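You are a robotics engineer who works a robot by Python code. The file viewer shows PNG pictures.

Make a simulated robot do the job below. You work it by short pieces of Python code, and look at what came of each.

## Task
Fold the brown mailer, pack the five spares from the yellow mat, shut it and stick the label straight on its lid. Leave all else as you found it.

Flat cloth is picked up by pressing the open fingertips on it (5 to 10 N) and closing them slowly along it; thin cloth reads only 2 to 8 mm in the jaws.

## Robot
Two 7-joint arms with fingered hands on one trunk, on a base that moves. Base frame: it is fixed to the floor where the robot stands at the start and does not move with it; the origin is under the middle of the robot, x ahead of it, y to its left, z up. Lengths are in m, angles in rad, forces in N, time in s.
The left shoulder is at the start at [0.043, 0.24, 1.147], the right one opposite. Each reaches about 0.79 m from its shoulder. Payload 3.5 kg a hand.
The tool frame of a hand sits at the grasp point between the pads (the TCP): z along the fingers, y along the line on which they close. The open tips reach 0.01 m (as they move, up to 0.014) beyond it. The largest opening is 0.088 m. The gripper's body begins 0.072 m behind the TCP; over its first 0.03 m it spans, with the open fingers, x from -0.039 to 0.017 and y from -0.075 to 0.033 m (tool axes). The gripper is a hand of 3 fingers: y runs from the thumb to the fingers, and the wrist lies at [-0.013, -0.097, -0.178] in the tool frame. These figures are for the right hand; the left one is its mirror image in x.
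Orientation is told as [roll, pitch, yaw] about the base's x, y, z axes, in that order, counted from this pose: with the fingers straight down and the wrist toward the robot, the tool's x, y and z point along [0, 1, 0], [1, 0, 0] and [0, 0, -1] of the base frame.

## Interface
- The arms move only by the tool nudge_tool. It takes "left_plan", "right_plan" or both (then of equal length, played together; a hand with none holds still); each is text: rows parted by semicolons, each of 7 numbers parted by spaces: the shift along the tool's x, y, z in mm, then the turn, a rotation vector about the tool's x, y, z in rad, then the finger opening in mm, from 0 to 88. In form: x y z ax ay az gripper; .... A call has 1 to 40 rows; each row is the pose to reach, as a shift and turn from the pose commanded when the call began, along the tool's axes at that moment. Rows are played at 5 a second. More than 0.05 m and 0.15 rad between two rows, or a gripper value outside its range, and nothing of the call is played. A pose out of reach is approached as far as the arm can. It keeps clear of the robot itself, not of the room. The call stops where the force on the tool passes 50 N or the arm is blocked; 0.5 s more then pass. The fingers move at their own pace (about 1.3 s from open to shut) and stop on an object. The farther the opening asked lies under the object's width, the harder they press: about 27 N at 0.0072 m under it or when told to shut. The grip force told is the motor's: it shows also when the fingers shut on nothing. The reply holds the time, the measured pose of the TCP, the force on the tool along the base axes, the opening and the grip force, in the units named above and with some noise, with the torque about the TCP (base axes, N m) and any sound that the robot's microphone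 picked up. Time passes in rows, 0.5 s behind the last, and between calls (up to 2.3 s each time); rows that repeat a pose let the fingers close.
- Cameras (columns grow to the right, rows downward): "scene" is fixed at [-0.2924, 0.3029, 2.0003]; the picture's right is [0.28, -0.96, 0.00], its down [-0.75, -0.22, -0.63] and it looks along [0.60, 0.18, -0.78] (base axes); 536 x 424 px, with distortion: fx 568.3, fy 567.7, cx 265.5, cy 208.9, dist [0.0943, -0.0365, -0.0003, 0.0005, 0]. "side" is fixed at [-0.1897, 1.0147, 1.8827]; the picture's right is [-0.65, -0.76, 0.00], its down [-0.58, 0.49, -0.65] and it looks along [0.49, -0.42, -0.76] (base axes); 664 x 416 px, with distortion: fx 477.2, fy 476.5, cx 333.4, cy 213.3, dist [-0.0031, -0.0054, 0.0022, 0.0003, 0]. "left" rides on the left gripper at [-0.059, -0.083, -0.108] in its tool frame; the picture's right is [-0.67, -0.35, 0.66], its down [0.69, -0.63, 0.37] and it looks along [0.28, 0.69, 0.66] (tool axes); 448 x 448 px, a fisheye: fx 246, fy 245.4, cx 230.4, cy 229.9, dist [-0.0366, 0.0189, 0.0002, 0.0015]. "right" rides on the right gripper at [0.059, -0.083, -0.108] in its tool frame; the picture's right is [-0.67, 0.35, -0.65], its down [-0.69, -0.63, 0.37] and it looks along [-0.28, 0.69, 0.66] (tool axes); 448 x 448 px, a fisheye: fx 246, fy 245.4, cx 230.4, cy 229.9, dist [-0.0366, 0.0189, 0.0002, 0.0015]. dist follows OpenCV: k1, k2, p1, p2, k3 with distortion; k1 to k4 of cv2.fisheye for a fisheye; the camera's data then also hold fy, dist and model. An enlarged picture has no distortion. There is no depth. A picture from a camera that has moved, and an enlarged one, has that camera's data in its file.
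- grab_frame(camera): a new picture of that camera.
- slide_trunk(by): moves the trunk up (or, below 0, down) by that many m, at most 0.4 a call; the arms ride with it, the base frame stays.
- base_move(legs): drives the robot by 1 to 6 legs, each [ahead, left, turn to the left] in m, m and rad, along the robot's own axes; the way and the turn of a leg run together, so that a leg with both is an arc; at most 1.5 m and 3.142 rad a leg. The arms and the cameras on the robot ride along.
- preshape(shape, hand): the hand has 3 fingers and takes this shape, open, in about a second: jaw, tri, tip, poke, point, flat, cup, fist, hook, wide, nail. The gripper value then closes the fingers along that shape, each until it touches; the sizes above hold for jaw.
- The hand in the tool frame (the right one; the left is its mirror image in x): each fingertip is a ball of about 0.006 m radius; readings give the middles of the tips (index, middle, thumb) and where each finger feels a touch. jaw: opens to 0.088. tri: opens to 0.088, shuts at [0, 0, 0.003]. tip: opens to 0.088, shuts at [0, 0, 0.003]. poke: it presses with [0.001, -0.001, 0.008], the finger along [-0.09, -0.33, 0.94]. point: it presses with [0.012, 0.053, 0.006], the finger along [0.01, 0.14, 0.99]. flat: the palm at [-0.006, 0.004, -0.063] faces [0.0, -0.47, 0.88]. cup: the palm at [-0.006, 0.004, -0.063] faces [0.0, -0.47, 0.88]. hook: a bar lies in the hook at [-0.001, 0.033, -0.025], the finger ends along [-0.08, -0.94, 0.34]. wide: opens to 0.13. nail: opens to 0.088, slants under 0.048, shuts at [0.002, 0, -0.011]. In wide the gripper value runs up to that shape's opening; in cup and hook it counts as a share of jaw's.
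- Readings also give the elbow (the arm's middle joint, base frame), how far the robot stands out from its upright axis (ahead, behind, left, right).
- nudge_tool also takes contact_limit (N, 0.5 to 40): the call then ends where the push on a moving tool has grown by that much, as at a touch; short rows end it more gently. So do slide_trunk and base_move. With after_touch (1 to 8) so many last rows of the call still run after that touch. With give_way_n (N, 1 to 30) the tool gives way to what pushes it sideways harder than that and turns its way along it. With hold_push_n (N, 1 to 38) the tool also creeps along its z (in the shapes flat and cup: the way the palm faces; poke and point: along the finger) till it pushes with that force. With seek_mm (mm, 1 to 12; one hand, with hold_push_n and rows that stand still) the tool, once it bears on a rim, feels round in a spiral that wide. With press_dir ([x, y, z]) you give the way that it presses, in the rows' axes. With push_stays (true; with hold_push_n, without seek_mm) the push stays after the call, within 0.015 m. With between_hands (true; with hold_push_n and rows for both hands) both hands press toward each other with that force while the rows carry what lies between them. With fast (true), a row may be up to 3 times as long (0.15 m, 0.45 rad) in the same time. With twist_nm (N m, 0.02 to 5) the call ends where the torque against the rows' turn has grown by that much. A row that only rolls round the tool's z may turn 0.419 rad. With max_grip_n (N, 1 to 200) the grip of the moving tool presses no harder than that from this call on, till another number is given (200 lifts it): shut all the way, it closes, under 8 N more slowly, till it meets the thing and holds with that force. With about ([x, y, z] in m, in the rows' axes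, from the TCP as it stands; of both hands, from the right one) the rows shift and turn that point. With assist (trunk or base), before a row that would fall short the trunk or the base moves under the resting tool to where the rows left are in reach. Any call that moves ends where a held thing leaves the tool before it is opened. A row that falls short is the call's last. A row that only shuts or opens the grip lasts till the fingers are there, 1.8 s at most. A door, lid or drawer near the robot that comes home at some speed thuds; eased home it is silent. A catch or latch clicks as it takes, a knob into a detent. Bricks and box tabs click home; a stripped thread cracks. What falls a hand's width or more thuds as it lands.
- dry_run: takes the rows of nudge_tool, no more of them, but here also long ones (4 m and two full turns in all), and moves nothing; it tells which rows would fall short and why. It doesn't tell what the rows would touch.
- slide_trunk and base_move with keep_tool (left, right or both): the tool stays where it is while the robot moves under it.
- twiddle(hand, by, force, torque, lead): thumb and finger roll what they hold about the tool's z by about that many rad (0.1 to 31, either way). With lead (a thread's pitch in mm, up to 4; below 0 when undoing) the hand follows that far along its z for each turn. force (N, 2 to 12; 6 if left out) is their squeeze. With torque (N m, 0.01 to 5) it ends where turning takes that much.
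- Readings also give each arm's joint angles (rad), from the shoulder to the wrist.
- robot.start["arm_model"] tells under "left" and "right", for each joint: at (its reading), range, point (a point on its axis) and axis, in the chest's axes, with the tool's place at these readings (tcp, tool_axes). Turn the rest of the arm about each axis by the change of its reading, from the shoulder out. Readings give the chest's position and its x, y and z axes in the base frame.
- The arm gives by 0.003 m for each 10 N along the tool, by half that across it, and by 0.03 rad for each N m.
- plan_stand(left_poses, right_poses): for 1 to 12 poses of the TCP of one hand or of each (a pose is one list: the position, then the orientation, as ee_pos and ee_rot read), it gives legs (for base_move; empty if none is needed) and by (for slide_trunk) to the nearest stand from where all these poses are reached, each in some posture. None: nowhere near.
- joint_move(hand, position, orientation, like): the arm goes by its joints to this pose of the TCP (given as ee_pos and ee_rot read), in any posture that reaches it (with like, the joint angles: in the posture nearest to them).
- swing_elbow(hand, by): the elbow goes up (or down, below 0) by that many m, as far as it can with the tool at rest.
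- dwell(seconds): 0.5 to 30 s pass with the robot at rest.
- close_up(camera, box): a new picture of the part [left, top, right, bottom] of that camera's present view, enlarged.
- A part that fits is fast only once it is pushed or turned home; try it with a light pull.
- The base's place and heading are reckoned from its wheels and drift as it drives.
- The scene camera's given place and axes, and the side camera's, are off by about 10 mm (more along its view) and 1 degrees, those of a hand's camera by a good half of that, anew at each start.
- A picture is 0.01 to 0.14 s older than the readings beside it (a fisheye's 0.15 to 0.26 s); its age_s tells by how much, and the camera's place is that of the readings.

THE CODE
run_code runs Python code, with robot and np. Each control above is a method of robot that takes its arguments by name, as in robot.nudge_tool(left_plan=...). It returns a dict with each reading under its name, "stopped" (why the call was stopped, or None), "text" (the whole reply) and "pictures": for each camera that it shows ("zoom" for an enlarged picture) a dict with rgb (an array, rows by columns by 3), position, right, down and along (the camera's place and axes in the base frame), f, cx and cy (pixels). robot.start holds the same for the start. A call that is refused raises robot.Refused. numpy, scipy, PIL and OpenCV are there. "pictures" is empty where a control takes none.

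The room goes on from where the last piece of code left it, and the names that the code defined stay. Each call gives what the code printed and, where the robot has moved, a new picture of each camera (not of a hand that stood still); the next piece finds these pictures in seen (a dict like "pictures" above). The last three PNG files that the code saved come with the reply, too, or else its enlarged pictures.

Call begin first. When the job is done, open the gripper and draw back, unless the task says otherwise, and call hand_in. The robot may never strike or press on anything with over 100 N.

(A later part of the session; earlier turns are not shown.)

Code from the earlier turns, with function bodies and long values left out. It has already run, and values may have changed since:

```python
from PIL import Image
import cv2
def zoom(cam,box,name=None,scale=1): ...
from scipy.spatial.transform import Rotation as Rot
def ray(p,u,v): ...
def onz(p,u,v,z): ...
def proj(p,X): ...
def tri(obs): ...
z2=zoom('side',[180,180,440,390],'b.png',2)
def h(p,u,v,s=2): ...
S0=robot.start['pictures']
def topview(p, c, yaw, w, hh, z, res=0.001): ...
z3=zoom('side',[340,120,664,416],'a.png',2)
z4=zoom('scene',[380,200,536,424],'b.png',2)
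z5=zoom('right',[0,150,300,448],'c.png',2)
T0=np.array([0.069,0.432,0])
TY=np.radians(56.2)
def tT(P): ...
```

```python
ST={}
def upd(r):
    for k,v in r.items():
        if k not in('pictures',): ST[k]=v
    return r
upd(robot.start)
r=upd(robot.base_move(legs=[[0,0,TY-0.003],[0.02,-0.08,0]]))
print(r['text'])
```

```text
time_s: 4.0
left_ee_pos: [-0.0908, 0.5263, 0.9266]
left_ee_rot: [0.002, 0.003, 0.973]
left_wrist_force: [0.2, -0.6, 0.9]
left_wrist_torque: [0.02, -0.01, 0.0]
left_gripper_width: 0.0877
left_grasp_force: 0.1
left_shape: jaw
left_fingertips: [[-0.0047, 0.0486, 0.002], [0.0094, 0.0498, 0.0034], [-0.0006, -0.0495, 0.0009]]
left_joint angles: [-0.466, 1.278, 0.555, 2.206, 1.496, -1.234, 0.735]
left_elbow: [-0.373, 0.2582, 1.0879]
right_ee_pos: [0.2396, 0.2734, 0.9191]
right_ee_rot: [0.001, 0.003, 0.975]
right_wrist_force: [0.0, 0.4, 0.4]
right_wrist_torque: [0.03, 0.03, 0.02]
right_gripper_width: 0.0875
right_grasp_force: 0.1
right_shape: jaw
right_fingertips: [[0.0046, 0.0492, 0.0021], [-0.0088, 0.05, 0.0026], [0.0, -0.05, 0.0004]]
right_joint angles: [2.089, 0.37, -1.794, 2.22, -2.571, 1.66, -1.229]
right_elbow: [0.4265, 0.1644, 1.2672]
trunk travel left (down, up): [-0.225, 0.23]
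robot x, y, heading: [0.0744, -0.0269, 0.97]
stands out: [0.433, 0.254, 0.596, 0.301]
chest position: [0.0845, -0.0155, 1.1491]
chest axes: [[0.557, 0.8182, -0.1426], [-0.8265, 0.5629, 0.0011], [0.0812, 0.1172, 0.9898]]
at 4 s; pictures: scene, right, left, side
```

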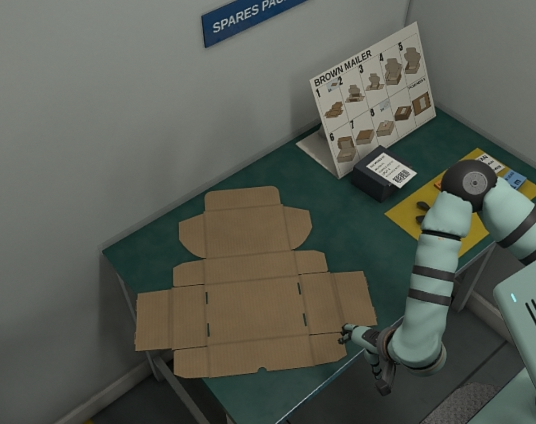

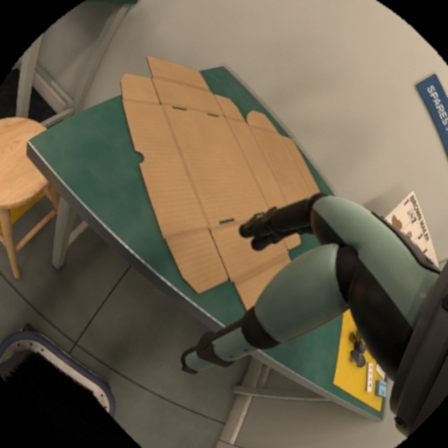

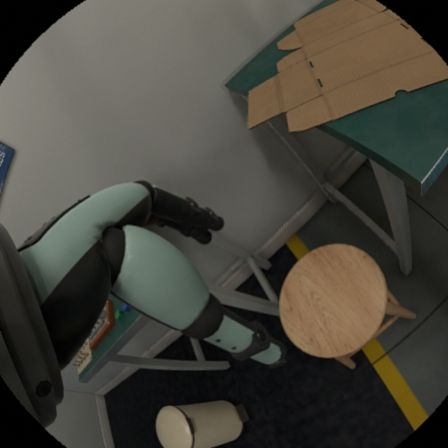

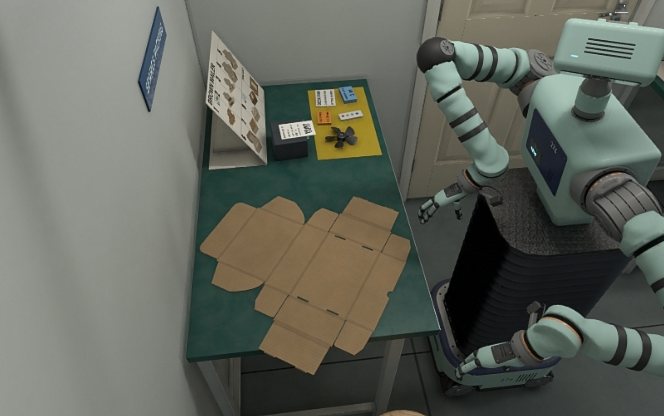

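```python
lib = r'''
R0=np.array([[0,1,0],[1,0,0],[0,0,-1.]]).T
RW=Rot.from_euler('z',TY).as_matrix()
def toW(P): return RW.T@(np.array(P,float)-T0)
def toB(P): return RW@np.array(P,float)+T0
def rpy(r=0,p=0,y=0): return Rot.from_euler('xyz',[r,p,y],degrees=True).as_matrix()@R0
def as_rpy(R): return Rot.from_matrix(R@R0.T).as_euler('xyz',degrees=True)
def rotB(R): return Rot.from_matrix(RW@R@R0.T).as_euler('xyz')
def pose(hn,st=None):
    st=st or ST
    return toW(st[hn+'_ee_pos']), RW.T@Rot.from_euler('xyz',st[hn+'_ee_rot']).as_matrix()@R0
def force(hn): return RW.T@np.array(ST[hn+'_wrist_force'])
def camW(p):
    q=dict(p); q['position']=toW(p['position'])
    for k in('right','down','along'): q[k]=RW.T@np.array(p[k])
    return q
CMD={}; GR={'left':87.,'right':87.}
def sync(hn=None):
    for k in ([hn] if hn else ['left','right']): CMD[k]=pose(k)
def show(hs=('left','right')):
    for k in hs:
        p,R=pose(k)
        print(k,'p',p.round(4),'rpy',as_rpy(R).round(1),'F',force(k).round(1),'w',ST[k+'_gripper_width'],'gf',ST[k+'_grasp_force'],ST[k+'_shape'])
def extra(r):
    known=('time_s','left_','right_','trunk travel','robot x','stands out','chest ')
    o=[l for l in r['text'].split('\n') if not l.startswith(known) or 'touch' in l]
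    if o: print('  >>',' | '.join(o))
def slerp(Ra,Rb,t): return Rot.from_rotvec(Rot.from_matrix(Rb@Ra.T).as_rotvec()*t).as_matrix()@Ra
def norm_wps(hn,w):
    if w is None: return None
    if isinstance(w,tuple): w=[w]
    out=[];p,R=CMD[hn];g=GR[hn]
    for x in w:
        if x[0] is not None: p=np.array(x[0],float)
        if len(x)>1 and x[1] is not None: R=x[1]
        if len(x)>2 and x[2] is not None: g=float(x[2])
        out.append((p,R,g))
    return out
def make_rows(W,step,astep):
    n=max(len(w) for w in W.values())
    for k in W: W[k]=W[k]+[W[k][-1]]*(n-len(W[k]))
    rows={k:[] for k in W}; cur={k:(CMD[k][0],CMD[k][1],GR[k]) for k in W}
    for i in range(n):
        m=1
        for k in W:
            p,R,g=W[k][i]
            m=max(m,int(np.ceil(np.linalg.norm(p-cur[k][0])/step-1e-6)),int(np.ceil(Rot.from_matrix(R@cur[k][1].T).magnitude()/astep-1e-6)))
        for k in W:
            p,R,g=W[k][i]
            for j in range(1,m+1):
                t=j/m; rows[k].append((cur[k][0]+(p-cur[k][0])*t,slerp(cur[k][1],R,t),g))
            cur[k]=(p,R,g)
    return rows
def rows_txt(hn,rows):
    p0,Rc=CMD[hn]; o=[]
    for p,R,g in rows:
        d=Rc.T@(p-p0)*1000; a=Rot.from_matrix(Rc.T@R).as_rotvec()
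        o.append('%.2f %.2f %.2f %.4f %.4f %.4f %.1f'%(*d,*a,g))
    return '; '.join(o)
def mv(L=None,R=None,step=0.03,astep=0.12,hold=0,quiet=False,**kw):
    W={k:norm_wps(k,w) for k,w in(('left',L),('right',R)) if w is not None}
    for k in W:   # resync when free and drifted
        p,Rm=pose(k)
        if np.linalg.norm(force(k))<1.5 and (np.linalg.norm(p-CMD[k][0])>0.003 or Rot.from_matrix(Rm@CMD[k][1].T).magnitude()>0.02): sync(k)
    rows=make_rows(W,step,astep)
    for k in rows: rows[k]+= [rows[k][-1]]*hold
    n=len(next(iter(rows.values())))
    for i in range(0,n,40):
        args={k+'_plan':rows_txt(k,rows[k][i:i+40]) for k in rows}
        r=upd(robot.nudge_tool(**args,**kw))
        for k in rows:
            e=rows[k][i:i+40][-1]; CMD[k]=(e[0],e[1]); GR[k]=e[2]
            p,Rm=pose(k)
            if r['stopped'] or 'hold_push_n' in kw or 'give_way_n' in kw or 'assist' in kw:
                F=force(k); Ft=Rm.T@F
                c=Rm@(Ft*np.array([0.00015,0.00015,0.0003])) if np.linalg.norm(F)>1.5 else 0
                CMD[k]=(p-c,Rm if ('give_way_n' in kw or Rot.from_matrix(Rm@e[1].T).magnitude()>0.02) else e[1])
        if not quiet or r['stopped']: extra(r)
        if r['stopped']: break
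    if not quiet: show(list(rows))
    return r
def dry(L=None,R=None,step=0.1,astep=0.4):
    W={k:norm_wps(k,w) for k,w in(('left',L),('right',R)) if w is not None}
    rows=make_rows(W,step,astep)
    r=robot.dry_run(**{k+'_plan':rows_txt(k,rows[k]) for k in rows}); print(r['text']); return r
def jmove(hn,p,R,like=None):
    kw={} if like is None else {'like':[float(x) for x in like]}
    r=upd(robot.joint_move(hand=hn,position=[float(x) for x in toB(p)],orientation=[float(x) for x in rotB(R)],**kw)); extra(r); sync(hn); show([hn]); print(ST[hn+'_joint angles']); return r
def shape(hn,s):
    r=upd(robot.preshape(shape=s,hand=hn)); extra(r); GR[hn]=min(88.,ST[hn+'_gripper_width']*1000) if s!='wide' else 130.; return r
AM=robot.start['arm_model']
def chest():
    return toW(ST['chest position']), RW.T@np.array(ST['chest axes']).T
def fk(hn,q,ch=None,allp=False):
    m=AM[hn]; cp,cR=ch or chest()
    Rr=np.eye(3);t=np.zeros(3);pts=[];axs=[]
    for i in range(7):
        a=np.array(m['axis'][i]);a=a/np.linalg.norm(a);c=np.array(m['point'][i])
        pts.append(cp+cR@(Rr@c+t));axs.append(cR@Rr@a)
        Ri=Rot.from_rotvec(a*(q[i]-m['at'][i])).as_matrix()
        t=Rr@(c-Ri@c)+t;Rr=Rr@Ri
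    p=cp+cR@(Rr@np.array(m['tcp'])+t);Rt=cR@Rr@np.array(m['tool_axes']).T
    return (p,Rt,np.array(pts),np.array(axs)) if allp else (p,Rt)
def ik(hn,p,R,q0,ch=None,it=80,margin=0.03):
    q=np.array(q0,float);rg=np.array(AM[hn]['range'])
    for i in range(it):
        pp,RR,pts,axs=fk(hn,q,ch,True)
        e=np.r_[p-pp,0.25*Rot.from_matrix(R@RR.T).as_rotvec()]
        if np.linalg.norm(e)<2e-4: break
        J=np.r_[np.cross(axs,pp-pts).T,0.25*axs.T]
        for rep in range(2):
            dq=J.T@np.linalg.solve(J@J.T+4e-4*np.eye(6),e)
            bad=((q<=rg[:,0]+margin+1e-6)&(dq<0))|((q>=rg[:,1]-margin-1e-6)&(dq>0))
            if not bad.any(): break
            J[:,bad]=0
        dq*=min(1,0.3/max(abs(dq).max(),1e-9))
        q=np.clip(q+dq,rg[:,0]+margin,rg[:,1]-margin)
    return q,float(np.linalg.norm(e))
'''
exec(lib); open('lib.py','w').write(lib)
sync(); show()
for hn in('left','right'):
    p,R=fk(hn,ST[hn+'_joint angles']); print(p,as_rpy(R))
print(chest())
zs=camW(zoom('scene',[125,175,390,385],'a.png',2))
zd=camW(zoom('side',[180,185,430,385],'b.png',2))
```

```text
left p [-0.0105  0.1852  0.9266] rpy [ 0.1  0.2 -0.5] F [-0.4 -0.5  0.9] w 0.0877 gf 0.1 jaw
right p [-0.0369 -0.23    0.9191] rpy [ 0.1  0.2 -0.3] F [0.3 0.2 0.4] w 0.0875 gf 0.1 jaw
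[-0.0129  0.1834  0.9302] [ 0.2089  0.0711 -0.4781]
[-0.0388 -0.2308  0.9223] [ 0.2478  0.0921 -0.442 ]
(array([-0.3632, -0.2618,  1.1491]), array([[ 0.9898,  0.008 ,  0.1426],
       [-0.0077,  0.9999, -0.0023],
       [-0.1426,  0.0011,  0.9898]]))
at 4 s; pictures: a.png, b.png
```

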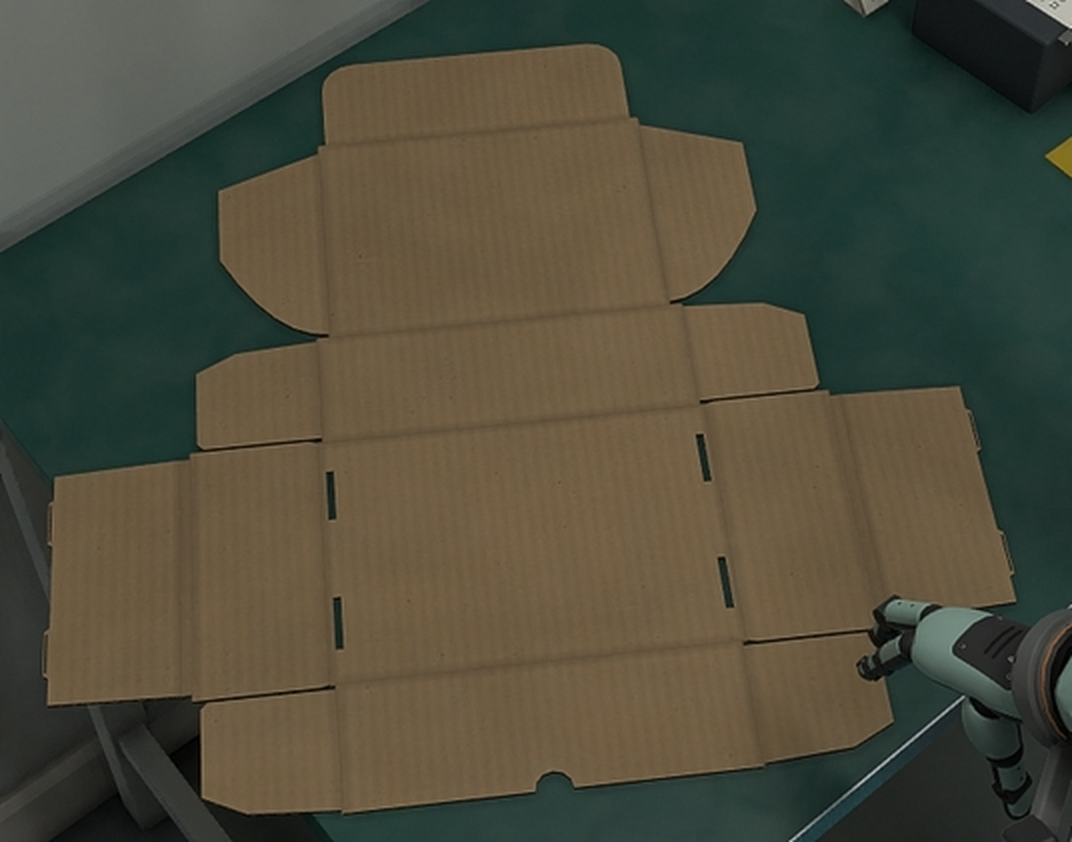

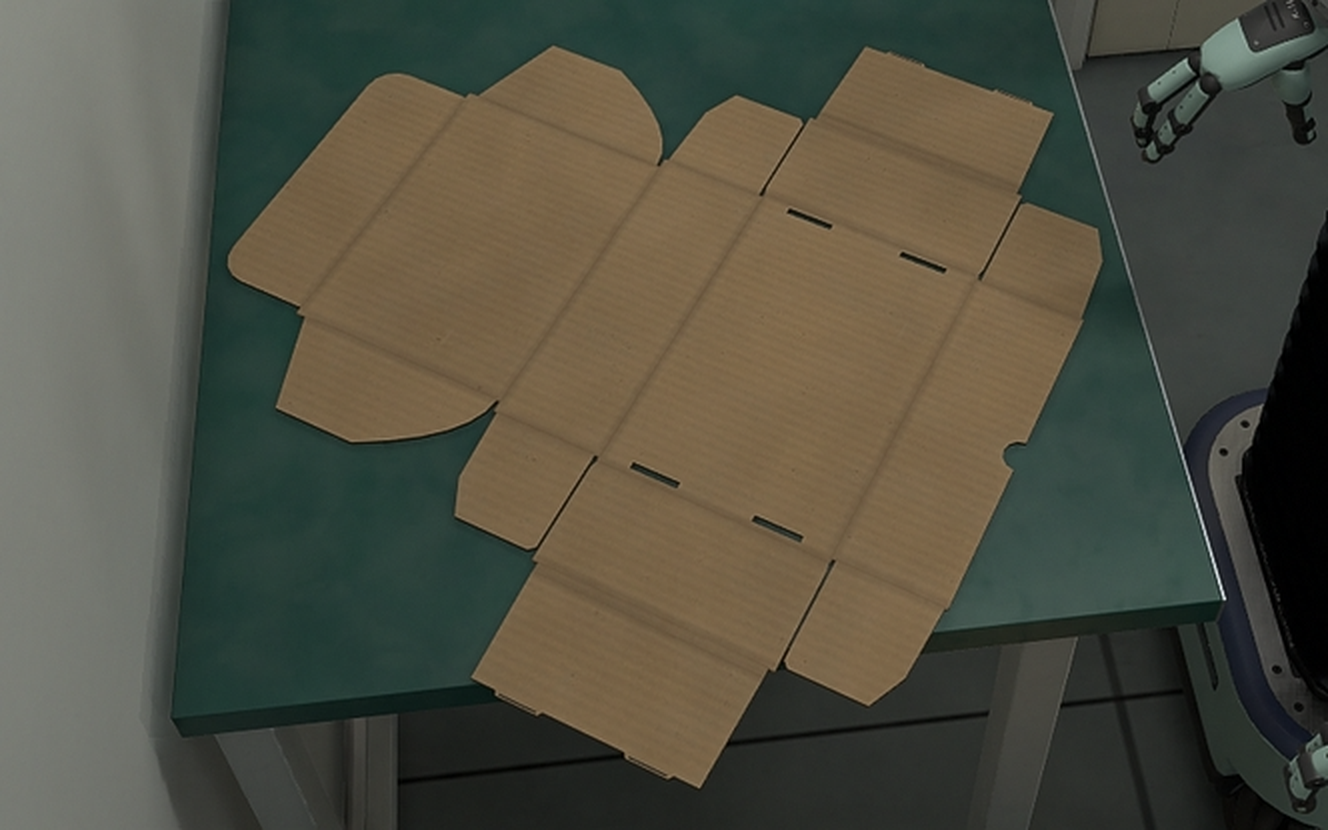

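```python
ql=np.array(ST['left_joint angles'])
for s in([1]*7,[1,1,-1,1,-1,1,-1],[1,1,-1,1,-1,-1,-1],[1,1,1,1,1,-1,1],[1,1,1,1,1,1,-1],[1,1,1,1,-1,1,-1],[1,1,1,1,-1,-1,-1]):
    p,R=fk('right',ql*np.array(s)); print(s,p,as_rpy(R))
rng=np.random.default_rng(0)
def allik(hn,p,R,n=25,ch=None):
    rg=np.array(AM[hn]['range']);out=[]
    for i in range(n):
        q,e=ik(hn,p,R,rng.uniform(rg[:,0],rg[:,1]),ch)
        if e<1e-3: out.append(q)
    return out
for q in allik('right',np.array([0.15,-0.4,0.88]),rpy(0,0,0),20):
    print(q.round(2),fk('right',q,None,True)[2][3].round(3),fk('right',q,None,True)[2][5].round(3))
```

```text
[1, 1, 1, 1, 1, 1, 1] [-0.02   -0.7156  0.9275] [ 0.1516  0.0773 -0.4353]
[1, 1, -1, 1, -1, 1, -1] [-0.0719 -0.5989  0.939 ] [146.9041  35.8273 -16.183 ]
[1, 1, -1, 1, -1, -1, -1] [-0.3164 -0.4626  0.7784] [-67.254    6.5551 169.7144]
[1, 1, 1, 1, 1, -1, 1] [-0.0187 -0.743   1.2824] [145.4577 -19.259  -74.3911]
[1, 1, 1, 1, 1, 1, -1] [-0.009  -0.7566  0.9358] [-41.4475  25.5147  61.4163]
[1, 1, 1, 1, -1, 1, -1] [-0.0694 -0.6746  1.2953] [152.8447 -26.1308 -29.522 ]
[1, 1, 1, 1, -1, -1, -1] [-0.0151 -0.5991  0.9863] [-67.5755  68.7664 155.5598]
[ 2.22  0.59 -2.54  1.9   0.89 -0.64  2.51] [-0.039 -0.52   1.308] [ 0.053 -0.413  1.058]
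[ 1.34  0.95 -1.35  1.92 -2.83  1.46 -2.13] [-0.059 -0.67   1.117] [ 0.053 -0.413  1.058]
[ 1.34  0.95 -1.35  1.92 -2.83  1.46 -2.13] [-0.059 -0.67   1.117] [ 0.053 -0.413  1.058]
[ 1.36  0.95 -1.37  1.93 -2.82  1.45 -2.11] [-0.058 -0.67   1.12 ] [ 0.053 -0.413  1.058]
[ 1.98  0.83 -2.18  1.92 -2.56  0.93 -1.44] [-0.036 -0.598  1.259] [ 0.053 -0.413  1.058]
[ 0.63  0.19 -0.24  1.89  0.78 -2.1   1.15] [-0.151 -0.532  0.894] [ 0.053 -0.413  1.058]
[ 0.62  0.13 -0.2   1.89  0.73 -2.1   1.09] [-0.155 -0.517  0.89 ] [ 0.053 -0.413  1.058]
[ 0.62 -0.37  0.2   1.89  0.24 -1.95  0.49] [-0.186 -0.382  0.901] [ 0.053 -0.413  1.058]
[ 2.12  0.72 -2.37  1.91  1.   -0.78  2.33] [-0.036 -0.561  1.287] [ 0.053 -0.413  1.058]
[ 0.6  -0.18  0.04  1.89  2.2   2.04  2.5 ] [-0.177 -0.432  0.887] [ 0.053 -0.413  1.058]
at 4 s; pictures: none, as the robot has not moved
```

```python
mv(L=([0.05,0.0,1.0],rpy(0,0,0)),R=([0.0,-0.35,1.02],rpy(0,0,0)))
ql=np.array(ST['left_joint angles']); print(ql)
p,R=fk('right',ql); print(p,as_rpy(R))
try:
    jmove('right',np.array([0.05,-0.52,1.0]),rpy(0,0,0),like=ql)
except robot.Refused as e: print('ref',e)
```

```text
>> left joints allow a turn about the tool's z of: [2.094, -0.873] | right joints allow a turn about the tool's z of: [5.061, -1.047]
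left p [0.0488 0.0027 1.    ] rpy [-0.1 -0.1  0.2] F [0.4 0.3 0.1] w 0.0877 gf 0.2 jaw
right p [-0.0015 -0.3489  1.0214] rpy [-0.1  0.2 -0.4] F [-0.4  0.7 -0.3] w 0.0875 gf 0.1 jaw
[ 0.789  1.482 -0.428  2.414  1.62  -1.702  1.656]
[ 0.043  -0.5322  1.003 ] [ 0.1796 -0.2369 -0.9886]
right p [ 0.05   -0.5202  1.0007] rpy [ 0.  -0.1  0. ] F [-1.  -0.1 -0.4] w 0.0877 gf 0.0 jaw
[0.864, 1.452, -0.504, 2.405, 1.613, -1.717, 1.672]
at 11 s; pictures: scene, right, left, side
```

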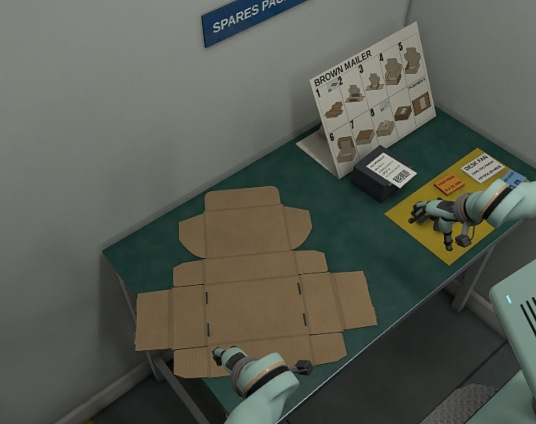

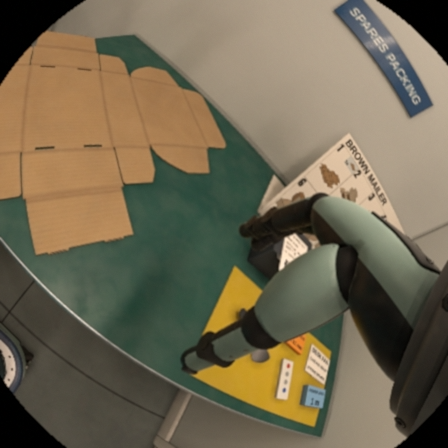

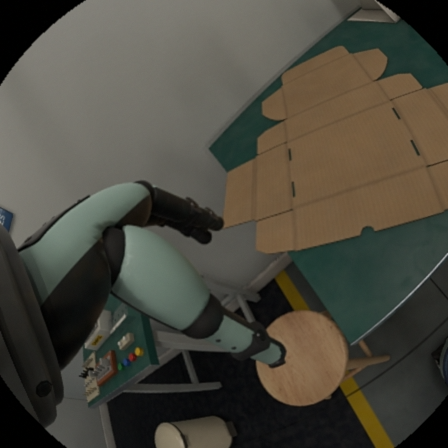

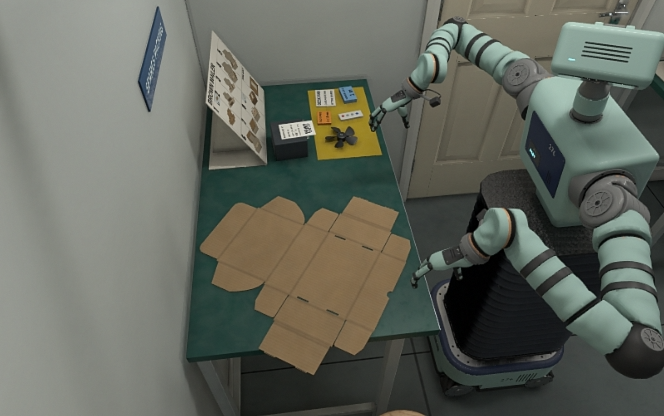

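```python
from PIL import ImageDraw
mv(L=([0.22,-0.05,0.86],rpy(0,0,0)),R=([0.2,-0.45,0.86],rpy(0,0,0)))
CAL={}
def camC(name,p):
    q=camW(p)
    if name in CAL:
        dR,dt=CAL[name]
        if name in('left','right'):
            _,Rt=pose(name); dRw=Rt@dR@Rt.T; q['position']=q['position']+Rt@dt
        else: dRw=dR; q['position']=q['position']+dt
        for k in('right','down','along'): q[k]=dRw@q[k]
    q['name']=name
    return q
BASE={k:robot.start['pictures'][k] for k in('scene','side')}
def look(cam,P,half=0.12,name=None,scale=2):
    b=camC(cam,BASE[cam]) if cam in BASE else camC(cam,robot.grab_frame(camera=cam)['pictures'][cam])
    c=proj(b,P)[0]; s=half*b['f']/np.linalg.norm(np.array(P)-b['position'])
    Hh,Ww=b['rgb'].shape[:2]; sx=s*Ww/Hh
    box=[max(0,c[0]-sx),max(0,c[1]-s),min(Ww,c[0]+sx),min(Hh,c[1]+s)]
    return camC(cam,zoom(cam,box,name,scale))
def mosaic(ps,name,cols=2,scale=1):
    ims=[Image.fromarray(p['rgb'] if isinstance(p,dict) else p) for p in ps]
    w=max(i.width for i in ims);hh=max(i.height for i in ims);rows=(len(ims)+cols-1)//cols
    M=Image.new('RGB',(w*cols,hh*rows))
    for i,im in enumerate(ims): M.paste(im,((i%cols)*w,(i//cols)*hh))
    if scale!=1: M=M.resize((int(M.width*scale),int(M.height*scale)),Image.LANCZOS)
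    M.save(name)
ims=[]
for s,g in [('jaw',87),('jaw',0),('nail',40),('nail',0),('poke',None),('point',None)]:
    shape('left',s)
    if g is not None: mv(L=(None,None,g),hold=6,quiet=True)
    print(s,g,ST['left_fingertips'],ST['left_gripper_width'])
    ims.append(look('side',pose('left')[0]+[-0.02,0,0.06],0.11))
mosaic(ims,'a.png',2)
```

```text
>> left joints allow a turn about the tool's z of: [1.92, -1.396] | right joints allow a turn about the tool's z of: [1.222, -2.269]
left p [ 0.219  -0.0493  0.8628] rpy [-0.1 -0.1  0.2] F [ 0.6 -0.1 -0.1] w 0.0877 gf 0.0 jaw
right p [ 0.2001 -0.4484  0.859 ] rpy [-0.  -0.1  0. ] F [-0.2 -0.4 -0.4] w 0.0877 gf 0.0 jaw
jaw 87 [[-0.0047, 0.0486, 0.002], [0.0094, 0.0498, 0.0034], [-0.0006, -0.0495, 0.0009]] 0.0877
jaw 0 [[-0.0051, 0.0264, 0.0035], [0.009, 0.0251, 0.0025], [0.0004, -0.026, 0.0016]] 0.0397
nail 40 [[-0.0014, 0.0258, -0.0113], [0.007, -0.0045, -0.0394], [0.0004, -0.0272, -0.011]] 0.0401
nail 0 [[-0.0042, 0.0011, -0.0108], [0.0068, -0.0035, -0.0481], [-0.0011, -0.0052, -0.0121]] 0.0002
poke None [[-0.0015, 0.007, 0.0038], [0.0083, -0.0031, -0.034], [-0.0082, 0.0009, -0.0332]] 0.0002
point None [[-0.0112, 0.0508, 0.0021], [0.0085, -0.0066, -0.0429], [-0.0159, 0.0278, -0.0228]] 0.0002
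at 35 s; pictures: scene, right, left, side, a.png
```

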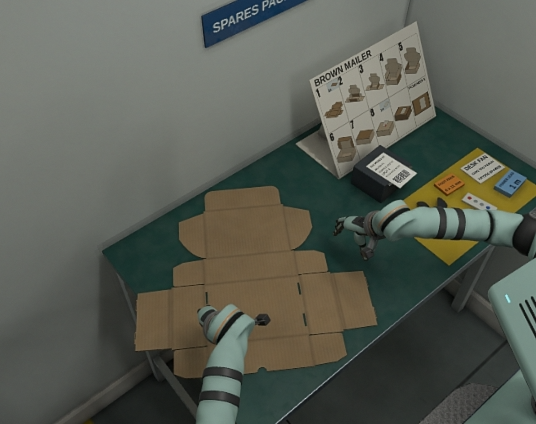

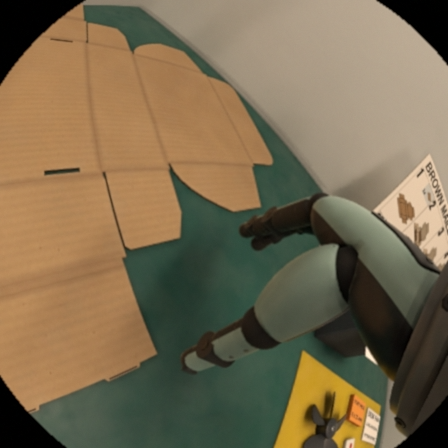

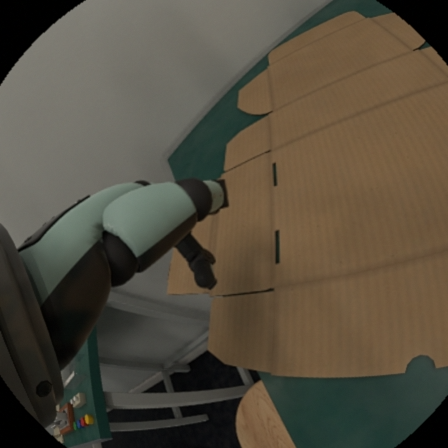

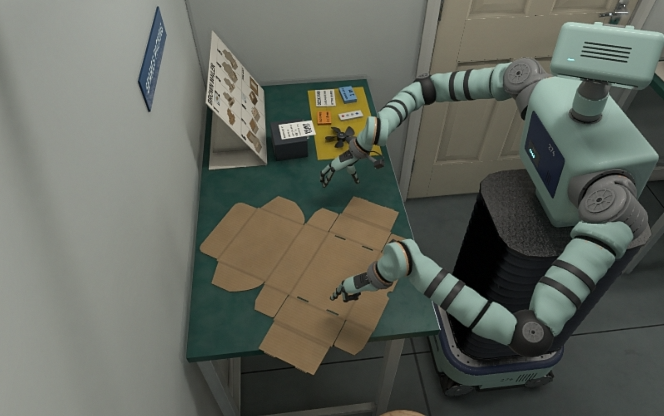

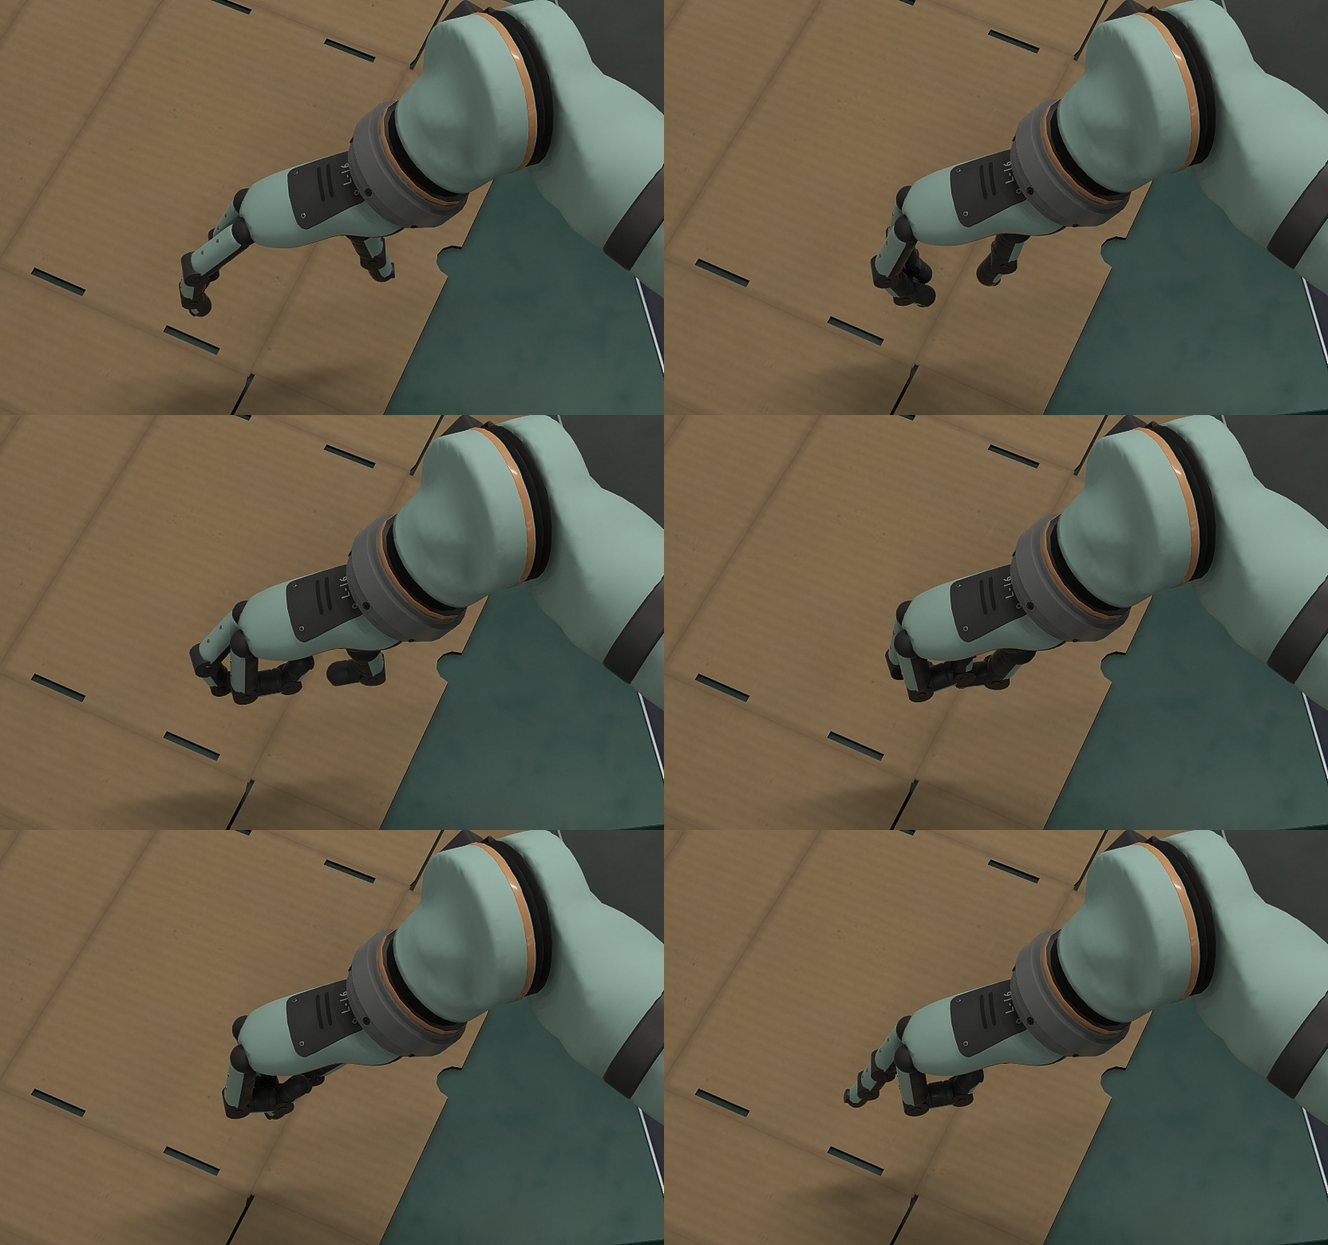

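```python
mv(L=([0.08,0.08,0.95],rpy(0,0,0)),R=([0.22,-0.3,0.88],rpy(53,0,0)))
print(ST['right_joint angles'])
def grip(hn,g,**kw):
    sync(hn) if np.linalg.norm(force(hn))<1.5 and np.linalg.norm(pose(hn)[0]-CMD[hn][0])>0.003 else None
    r=upd(robot.nudge_tool(**{hn+'_plan':'0 0 0 0 0 0 %.1f'%g},**kw)); GR[hn]=g
    if r['stopped']: extra(r)
    return r
def toolview(p,hn,res=0.0004,xoff=0,ext=(-0.13,0.09,-0.16,0.03)):
    P,Rt=pose(hn)
    ys=np.arange(ext[0],ext[1],res);zs_=np.arange(ext[2],ext[3],res)
    yy,zz=np.meshgrid(ys,zs_)
    X=P+xoff*Rt[:,0]+yy[...,None]*Rt[:,1]+zz[...,None]*Rt[:,2]
    q=proj(p,X.reshape(-1,3)).reshape(*yy.shape,2).astype(np.float32)
    im=Image.fromarray(cv2.remap(p['rgb'],q[...,0],q[...,1],cv2.INTER_CUBIC));d=ImageDraw.Draw(im)
    for t in ST[hn+'_fingertips']:
        u=(t[1]-ext[0])/res;v=(t[2]-ext[2])/res;r=0.006/res;d.ellipse([u-r,v-r,u+r,v+r],outline='red')
    u=-ext[0]/res;v=-ext[2]/res;d.line([u-8,v,u+8,v],fill='yellow');d.line([u,v-8,u,v+8],fill='yellow')
    return np.array(im)
ims=[]
for s,g in [('jaw',87),('jaw',30),('jaw',0),('nail',44),('nail',0),('poke',None),('point',None),('flat',None),('tip',0)]:
    if ST['right_shape']!=s: shape('right',s)
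    if g is not None: grip('right',g); grip('right',g)
    print(s,g,ST['right_fingertips'],ST['right_gripper_width'],ST['time_s'])
    ims.append(toolview(look('side',pose('right')[0]+pose('right')[1]@[0,-0.02,-0.06],0.11),'right'))
mosaic(ims,'a.png',3)
```

```text
>> left joints allow a turn about the tool's z of: [2.094, -1.047] | right joints allow a turn about the tool's z of: [1.745, -0.175]
left p [0.08   0.0821 0.9485] rpy [-0.2 -0.2 -0.3] F [-0.1 -0.1  0. ] w 0.0002 gf 0.0 point
right p [ 0.2187 -0.2991  0.88  ] rpy [52.9  0.   0.1] F [-0.2 -0.2 -0.5] w 0.0877 gf 0.1 jaw
[0.798, 0.562, -0.595, 1.524, 1.18, -0.798, 1.178]
jaw 87 [[0.0046, 0.0492, 0.0021], [-0.0088, 0.05, 0.0026], [0.0, -0.05, 0.0004]] 0.0877 37.9
jaw 30 [[0.0052, 0.0207, 0.0033], [-0.0089, 0.022, 0.0034], [-0.0002, -0.0205, 0.0024]] 0.0291 40.2
jaw 0 [[0.0048, -0.0037, 0.0008], [-0.0115, 0.0003, 0.0013], [-0.0017, 0.0036, -0.001]] 0.0 42.9
nail 44 [[0.001, 0.0279, -0.0113], [-0.0068, -0.0038, -0.0396], [0.0011, -0.0274, -0.0119]] 0.044 45.8
nail 0 [[0.005, 0.0019, -0.0107], [-0.0072, -0.0029, -0.044], [0.0008, -0.0044, -0.0118]] 0.0002 48.8
poke None [[0.0025, 0.003, 0.0035], [-0.008, -0.0034, -0.0348], [0.0116, 0.002, -0.0308]] 0.0002 50.4
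point None [[0.0104, 0.0534, 0.001], [-0.0075, -0.0062, -0.0459], [0.0165, 0.0287, -0.0215]] 0.0002 52.0
flat None [[0.0106, 0.076, -0.0145], [-0.0091, 0.0821, -0.0094], [0.0358, 0.0479, -0.0411]] 0.0002 52.9
tip 0 [[0.004, -0.0135, -0.0028], [-0.0077, -0.002, -0.0444], [-0.0048, 0.0054, -0.0024]] 0.0 58.2
at 59 s; pictures: scene, right, left, side, a.png
```

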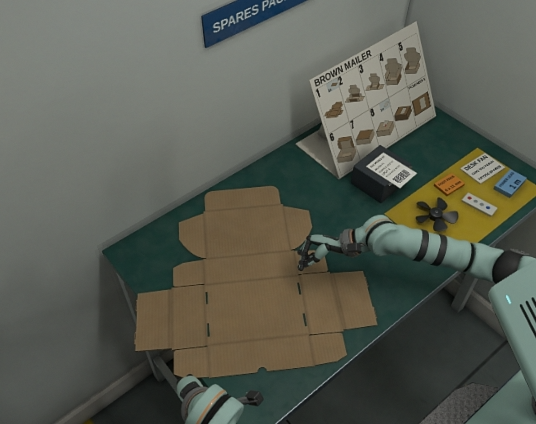

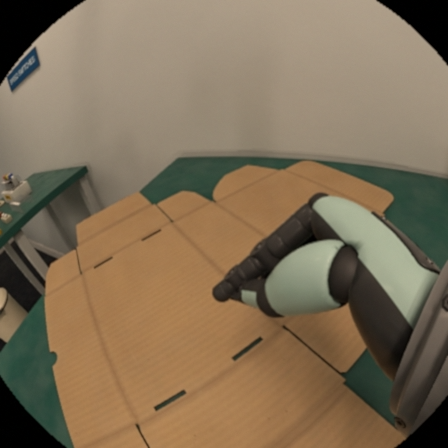

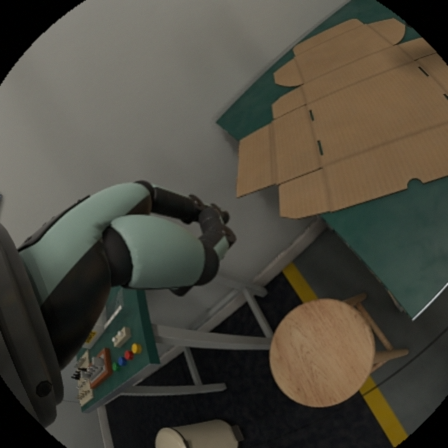

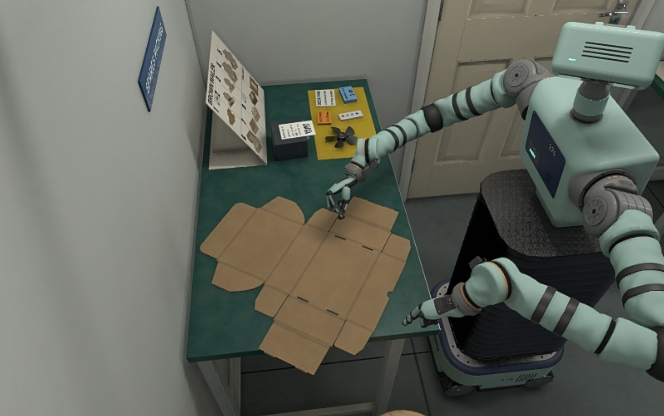

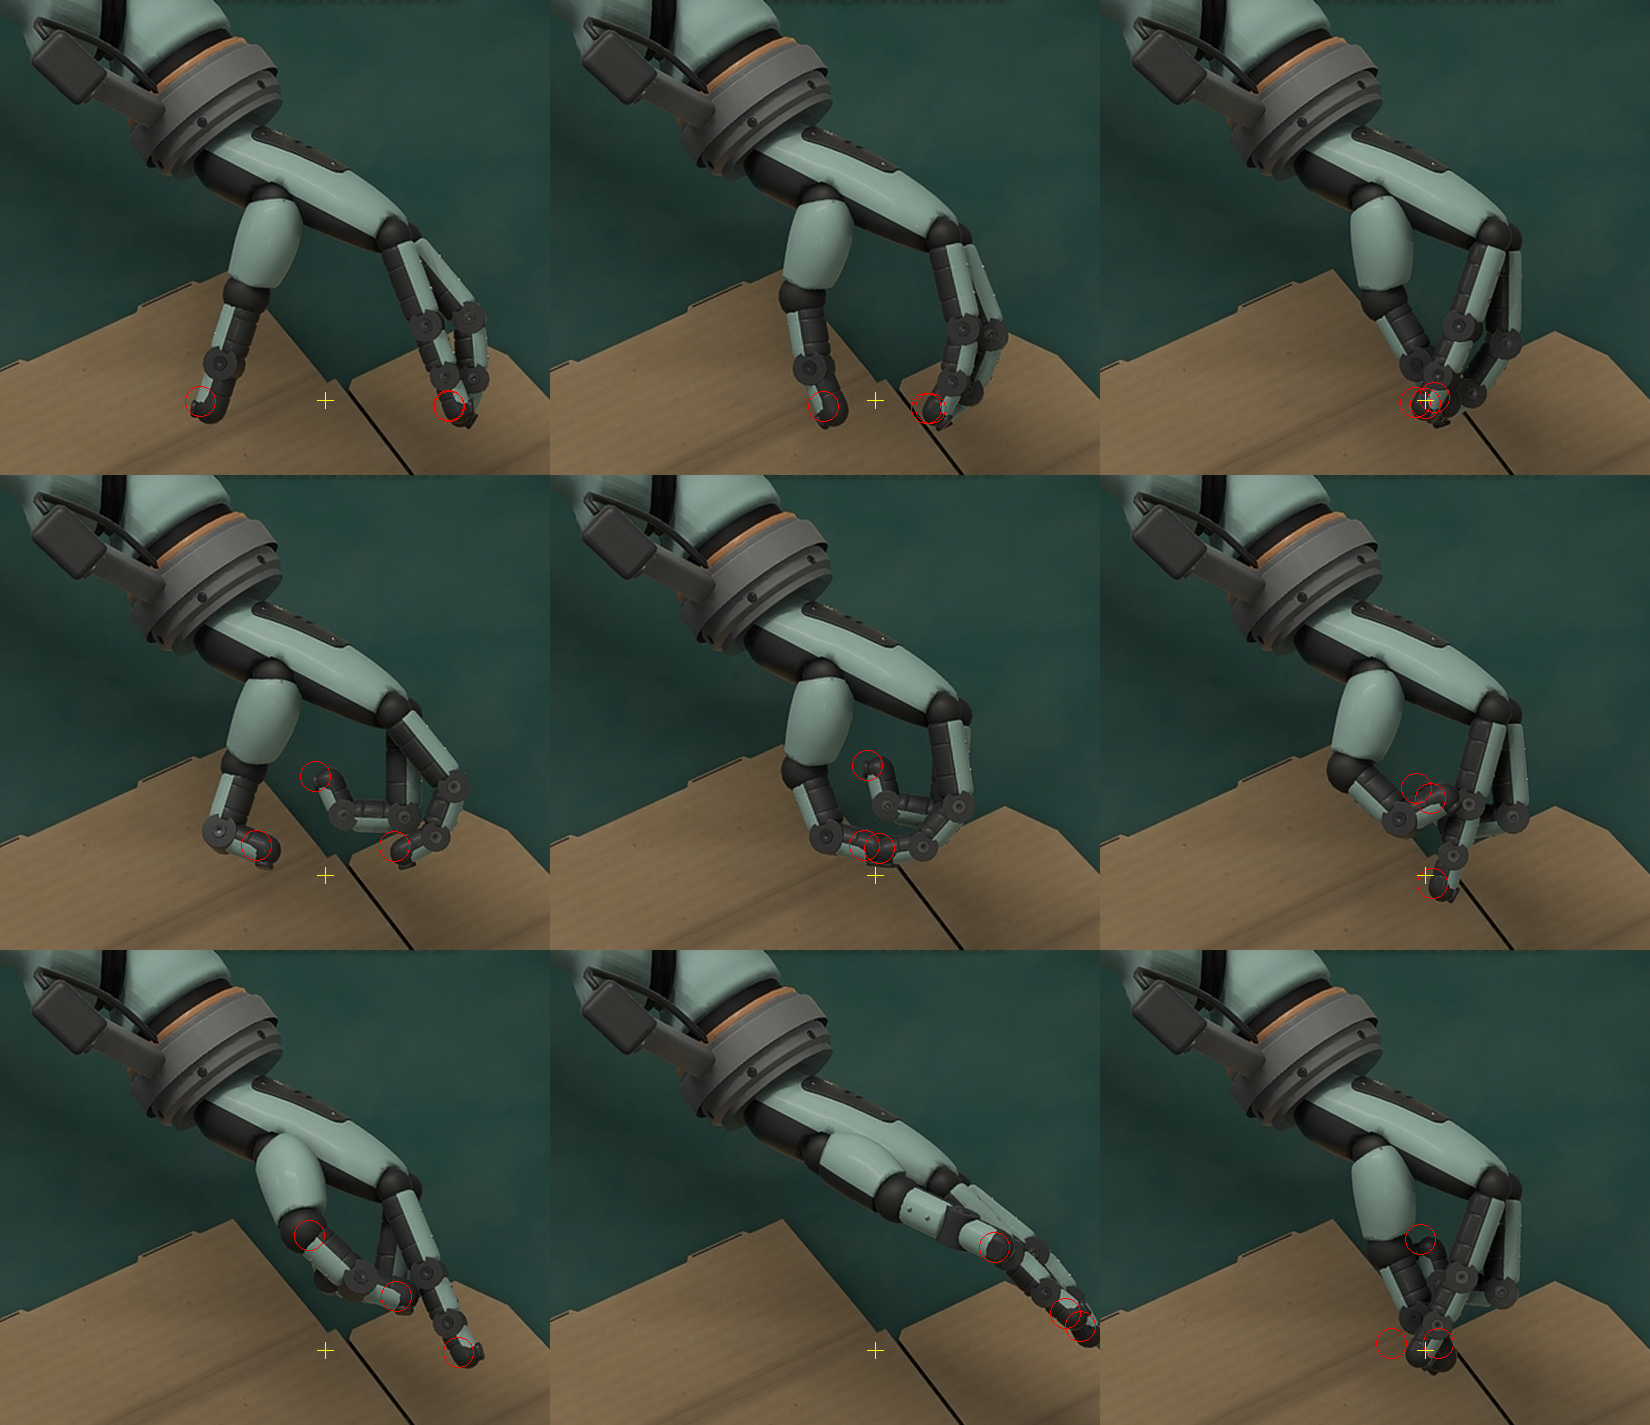

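```python
shape('right','poke')
mv(R=([0.12,-0.55,0.80],rpy(0,0,0)))
def tip(hn,i=0):
    p,R=pose(hn); return p+R@np.array(ST[hn+'_fingertips'][i])
r=mv(R=([0.12,-0.55,0.735],),step=0.004,contact_limit=3)
print(r['text']); print(tip('right'))
r=upd(robot.dwell(seconds=1)); show(['right']); print(tip('right'))
mv(R=([0.12,-0.55,0.80],))
```

```text
>> right joints allow a turn about the tool's z of: [1.222, -4.887]
right p [ 0.1193 -0.549   0.7989] rpy [-0.  -0.1  0.2] F [-0.6 -0.  -0.2] w 0.0 gf 0.1 poke
  >> right joints allow a turn about the tool's z of: [2.269, -4.712] | stopped in row 5 (right hand): the force on the tool changed by as much as was asked; the commanded pose now lies on the row's line, as far along as the tool got
right p [ 0.1208 -0.5506  0.7892] rpy [-0.1  0.1  0.2] F [ 0.7 -0.3 -0.1] w 0.0 gf 0.1 poke
time_s: 64.2
left_ee_pos: [0.0449, 0.543, 0.9487]
left_ee_rot: [-0.001, -0.002, 0.976]
left_wrist_force: [-0.6, 0.1, 0.0]
left_wrist_torque: [-0.02, 0.0, 0.0]
left_gripper_width: 0.0002
left_grasp_force: 0.0
left_shape: point
left_fingertips: [[-0.0114, 0.0497, 0.0024], [0.0079, -0.006, -0.0478], [-0.0148, 0.0264, -0.023]]
left_joint angles: [0.442, 1.585, -0.326, 2.208, 1.414, -1.26, 1.257]
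left_elbow: [-0.2923, 0.3811, 1.1459]
right_ee_pos: [0.5937, 0.2261, 0.7892]
right_ee_rot: [-0.002, 0.002, 0.984]
right_wrist_force: [0.6, 0.4, -0.1]
right_wrist_torque: [-0.01, -0.03, 0.0]
right_gripper_width: 0.0
right_grasp_force: 0.1
right_shape: poke
right_fingertips: [[0.002, 0.0005, 0.0034], [-0.0076, -0.0029, -0.0395], [0.0048, -0.0035, -0.0351]]
right_joint angles: [0.541, 1.068, -0.672, 1.927, 0.906, -1.257, 1.269]
right_elbow: [0.5756, -0.1496, 0.9996]
right joints allow a turn about the tool's z of: [2.269, -4.712]
trunk travel left (down, up): [-0.22, 0.235]
robot x, y, heading: [0.0741, -0.0268, 0.972]
stands out: [0.536, 0.254, 0.602, 0.557]
chest position: [0.0853, -0.0129, 1.1431]
chest axes: [[0.5565, 0.8175, -0.1483], [-0.8267, 0.5627, -0.0002], [0.0833, 0.1227, 0.9889]]
stopped in row 5 (right hand): the force on the tool changed by as much as was asked; the commanded pose now lies on the row's line, as far along as the tool got
[ 0.1213 -0.5486  0.7858]
right p [ 0.1205 -0.5504  0.7893] rpy [-0.2  0.   0.2] F [0.2 0.1 0.3] w 0.0 gf 0.0 poke
[ 0.121  -0.5484  0.7859]
  >> right joints allow a turn about the tool's z of: [2.269, -4.887]
right p [ 0.1186 -0.5486  0.8001] rpy [-0.2  0.   0.2] F [ 0.5 -0.2 -0.3] w 0.0 gf 0.1 poke
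at 66 s; pictures: scene, right, side
```

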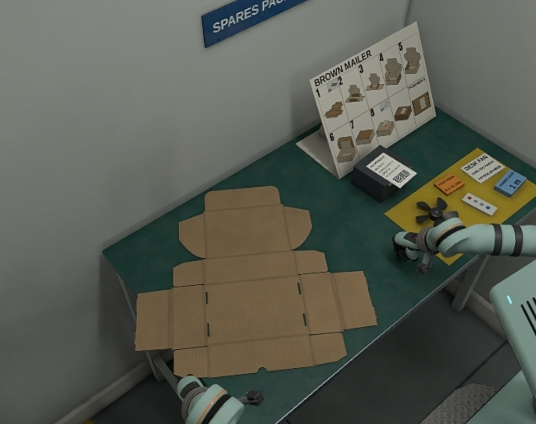

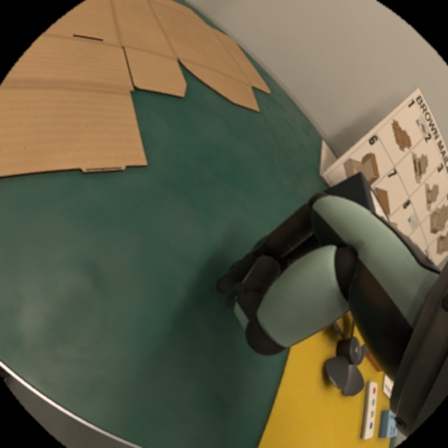

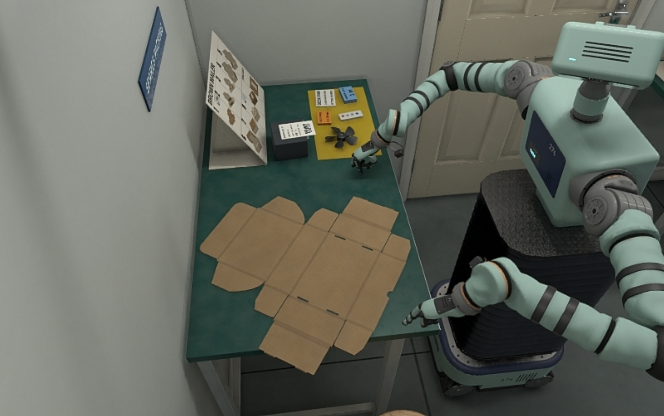

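```python
r=mv(R=([0.12,-0.55,0.765],),step=0.002,contact_limit=6)
print(tip('right'))
r=upd(robot.dwell(seconds=1)); show(['right']); print(tip('right')); extra(r)
p=look('side',pose('right')[0],0.08,'a.png',1)
mv(R=([0.12,-0.55,0.82],))
```

```text
>> right_touch: [[0.0042, 0.0026, 0.0087], -, -] | right joints allow a turn about the tool's z of: [2.269, -4.712] | stopped in row 8 (right hand): the force on the tool changed by as much as was asked; the commanded pose now lies on the row's line, as far along as the tool got
right p [ 0.1192 -0.5495  0.7895] rpy [-0.1  0.   0.1] F [ 0.7  0.4 -0.2] w 0.0 gf 0.1 poke
[ 0.1184 -0.5478  0.7876]
right p [ 0.1188 -0.5491  0.7899] rpy [-0.1  0.   0.2] F [-0.2 -0.4  2. ] w 0.0 gf 0.2 poke
[ 0.119  -0.5478  0.7881]
  >> right_touch: [[0.0037, 0.0035, 0.0095], -, -]
  >> right joints allow a turn about the tool's z of: [1.222, -4.887]
right p [ 0.1195 -0.5495  0.8188] rpy [-0.1  0.   0.1] F [0.6 0.3 0.7] w 0.0 gf 0.2 poke
at 70 s; pictures: scene, right, side, a.png
```

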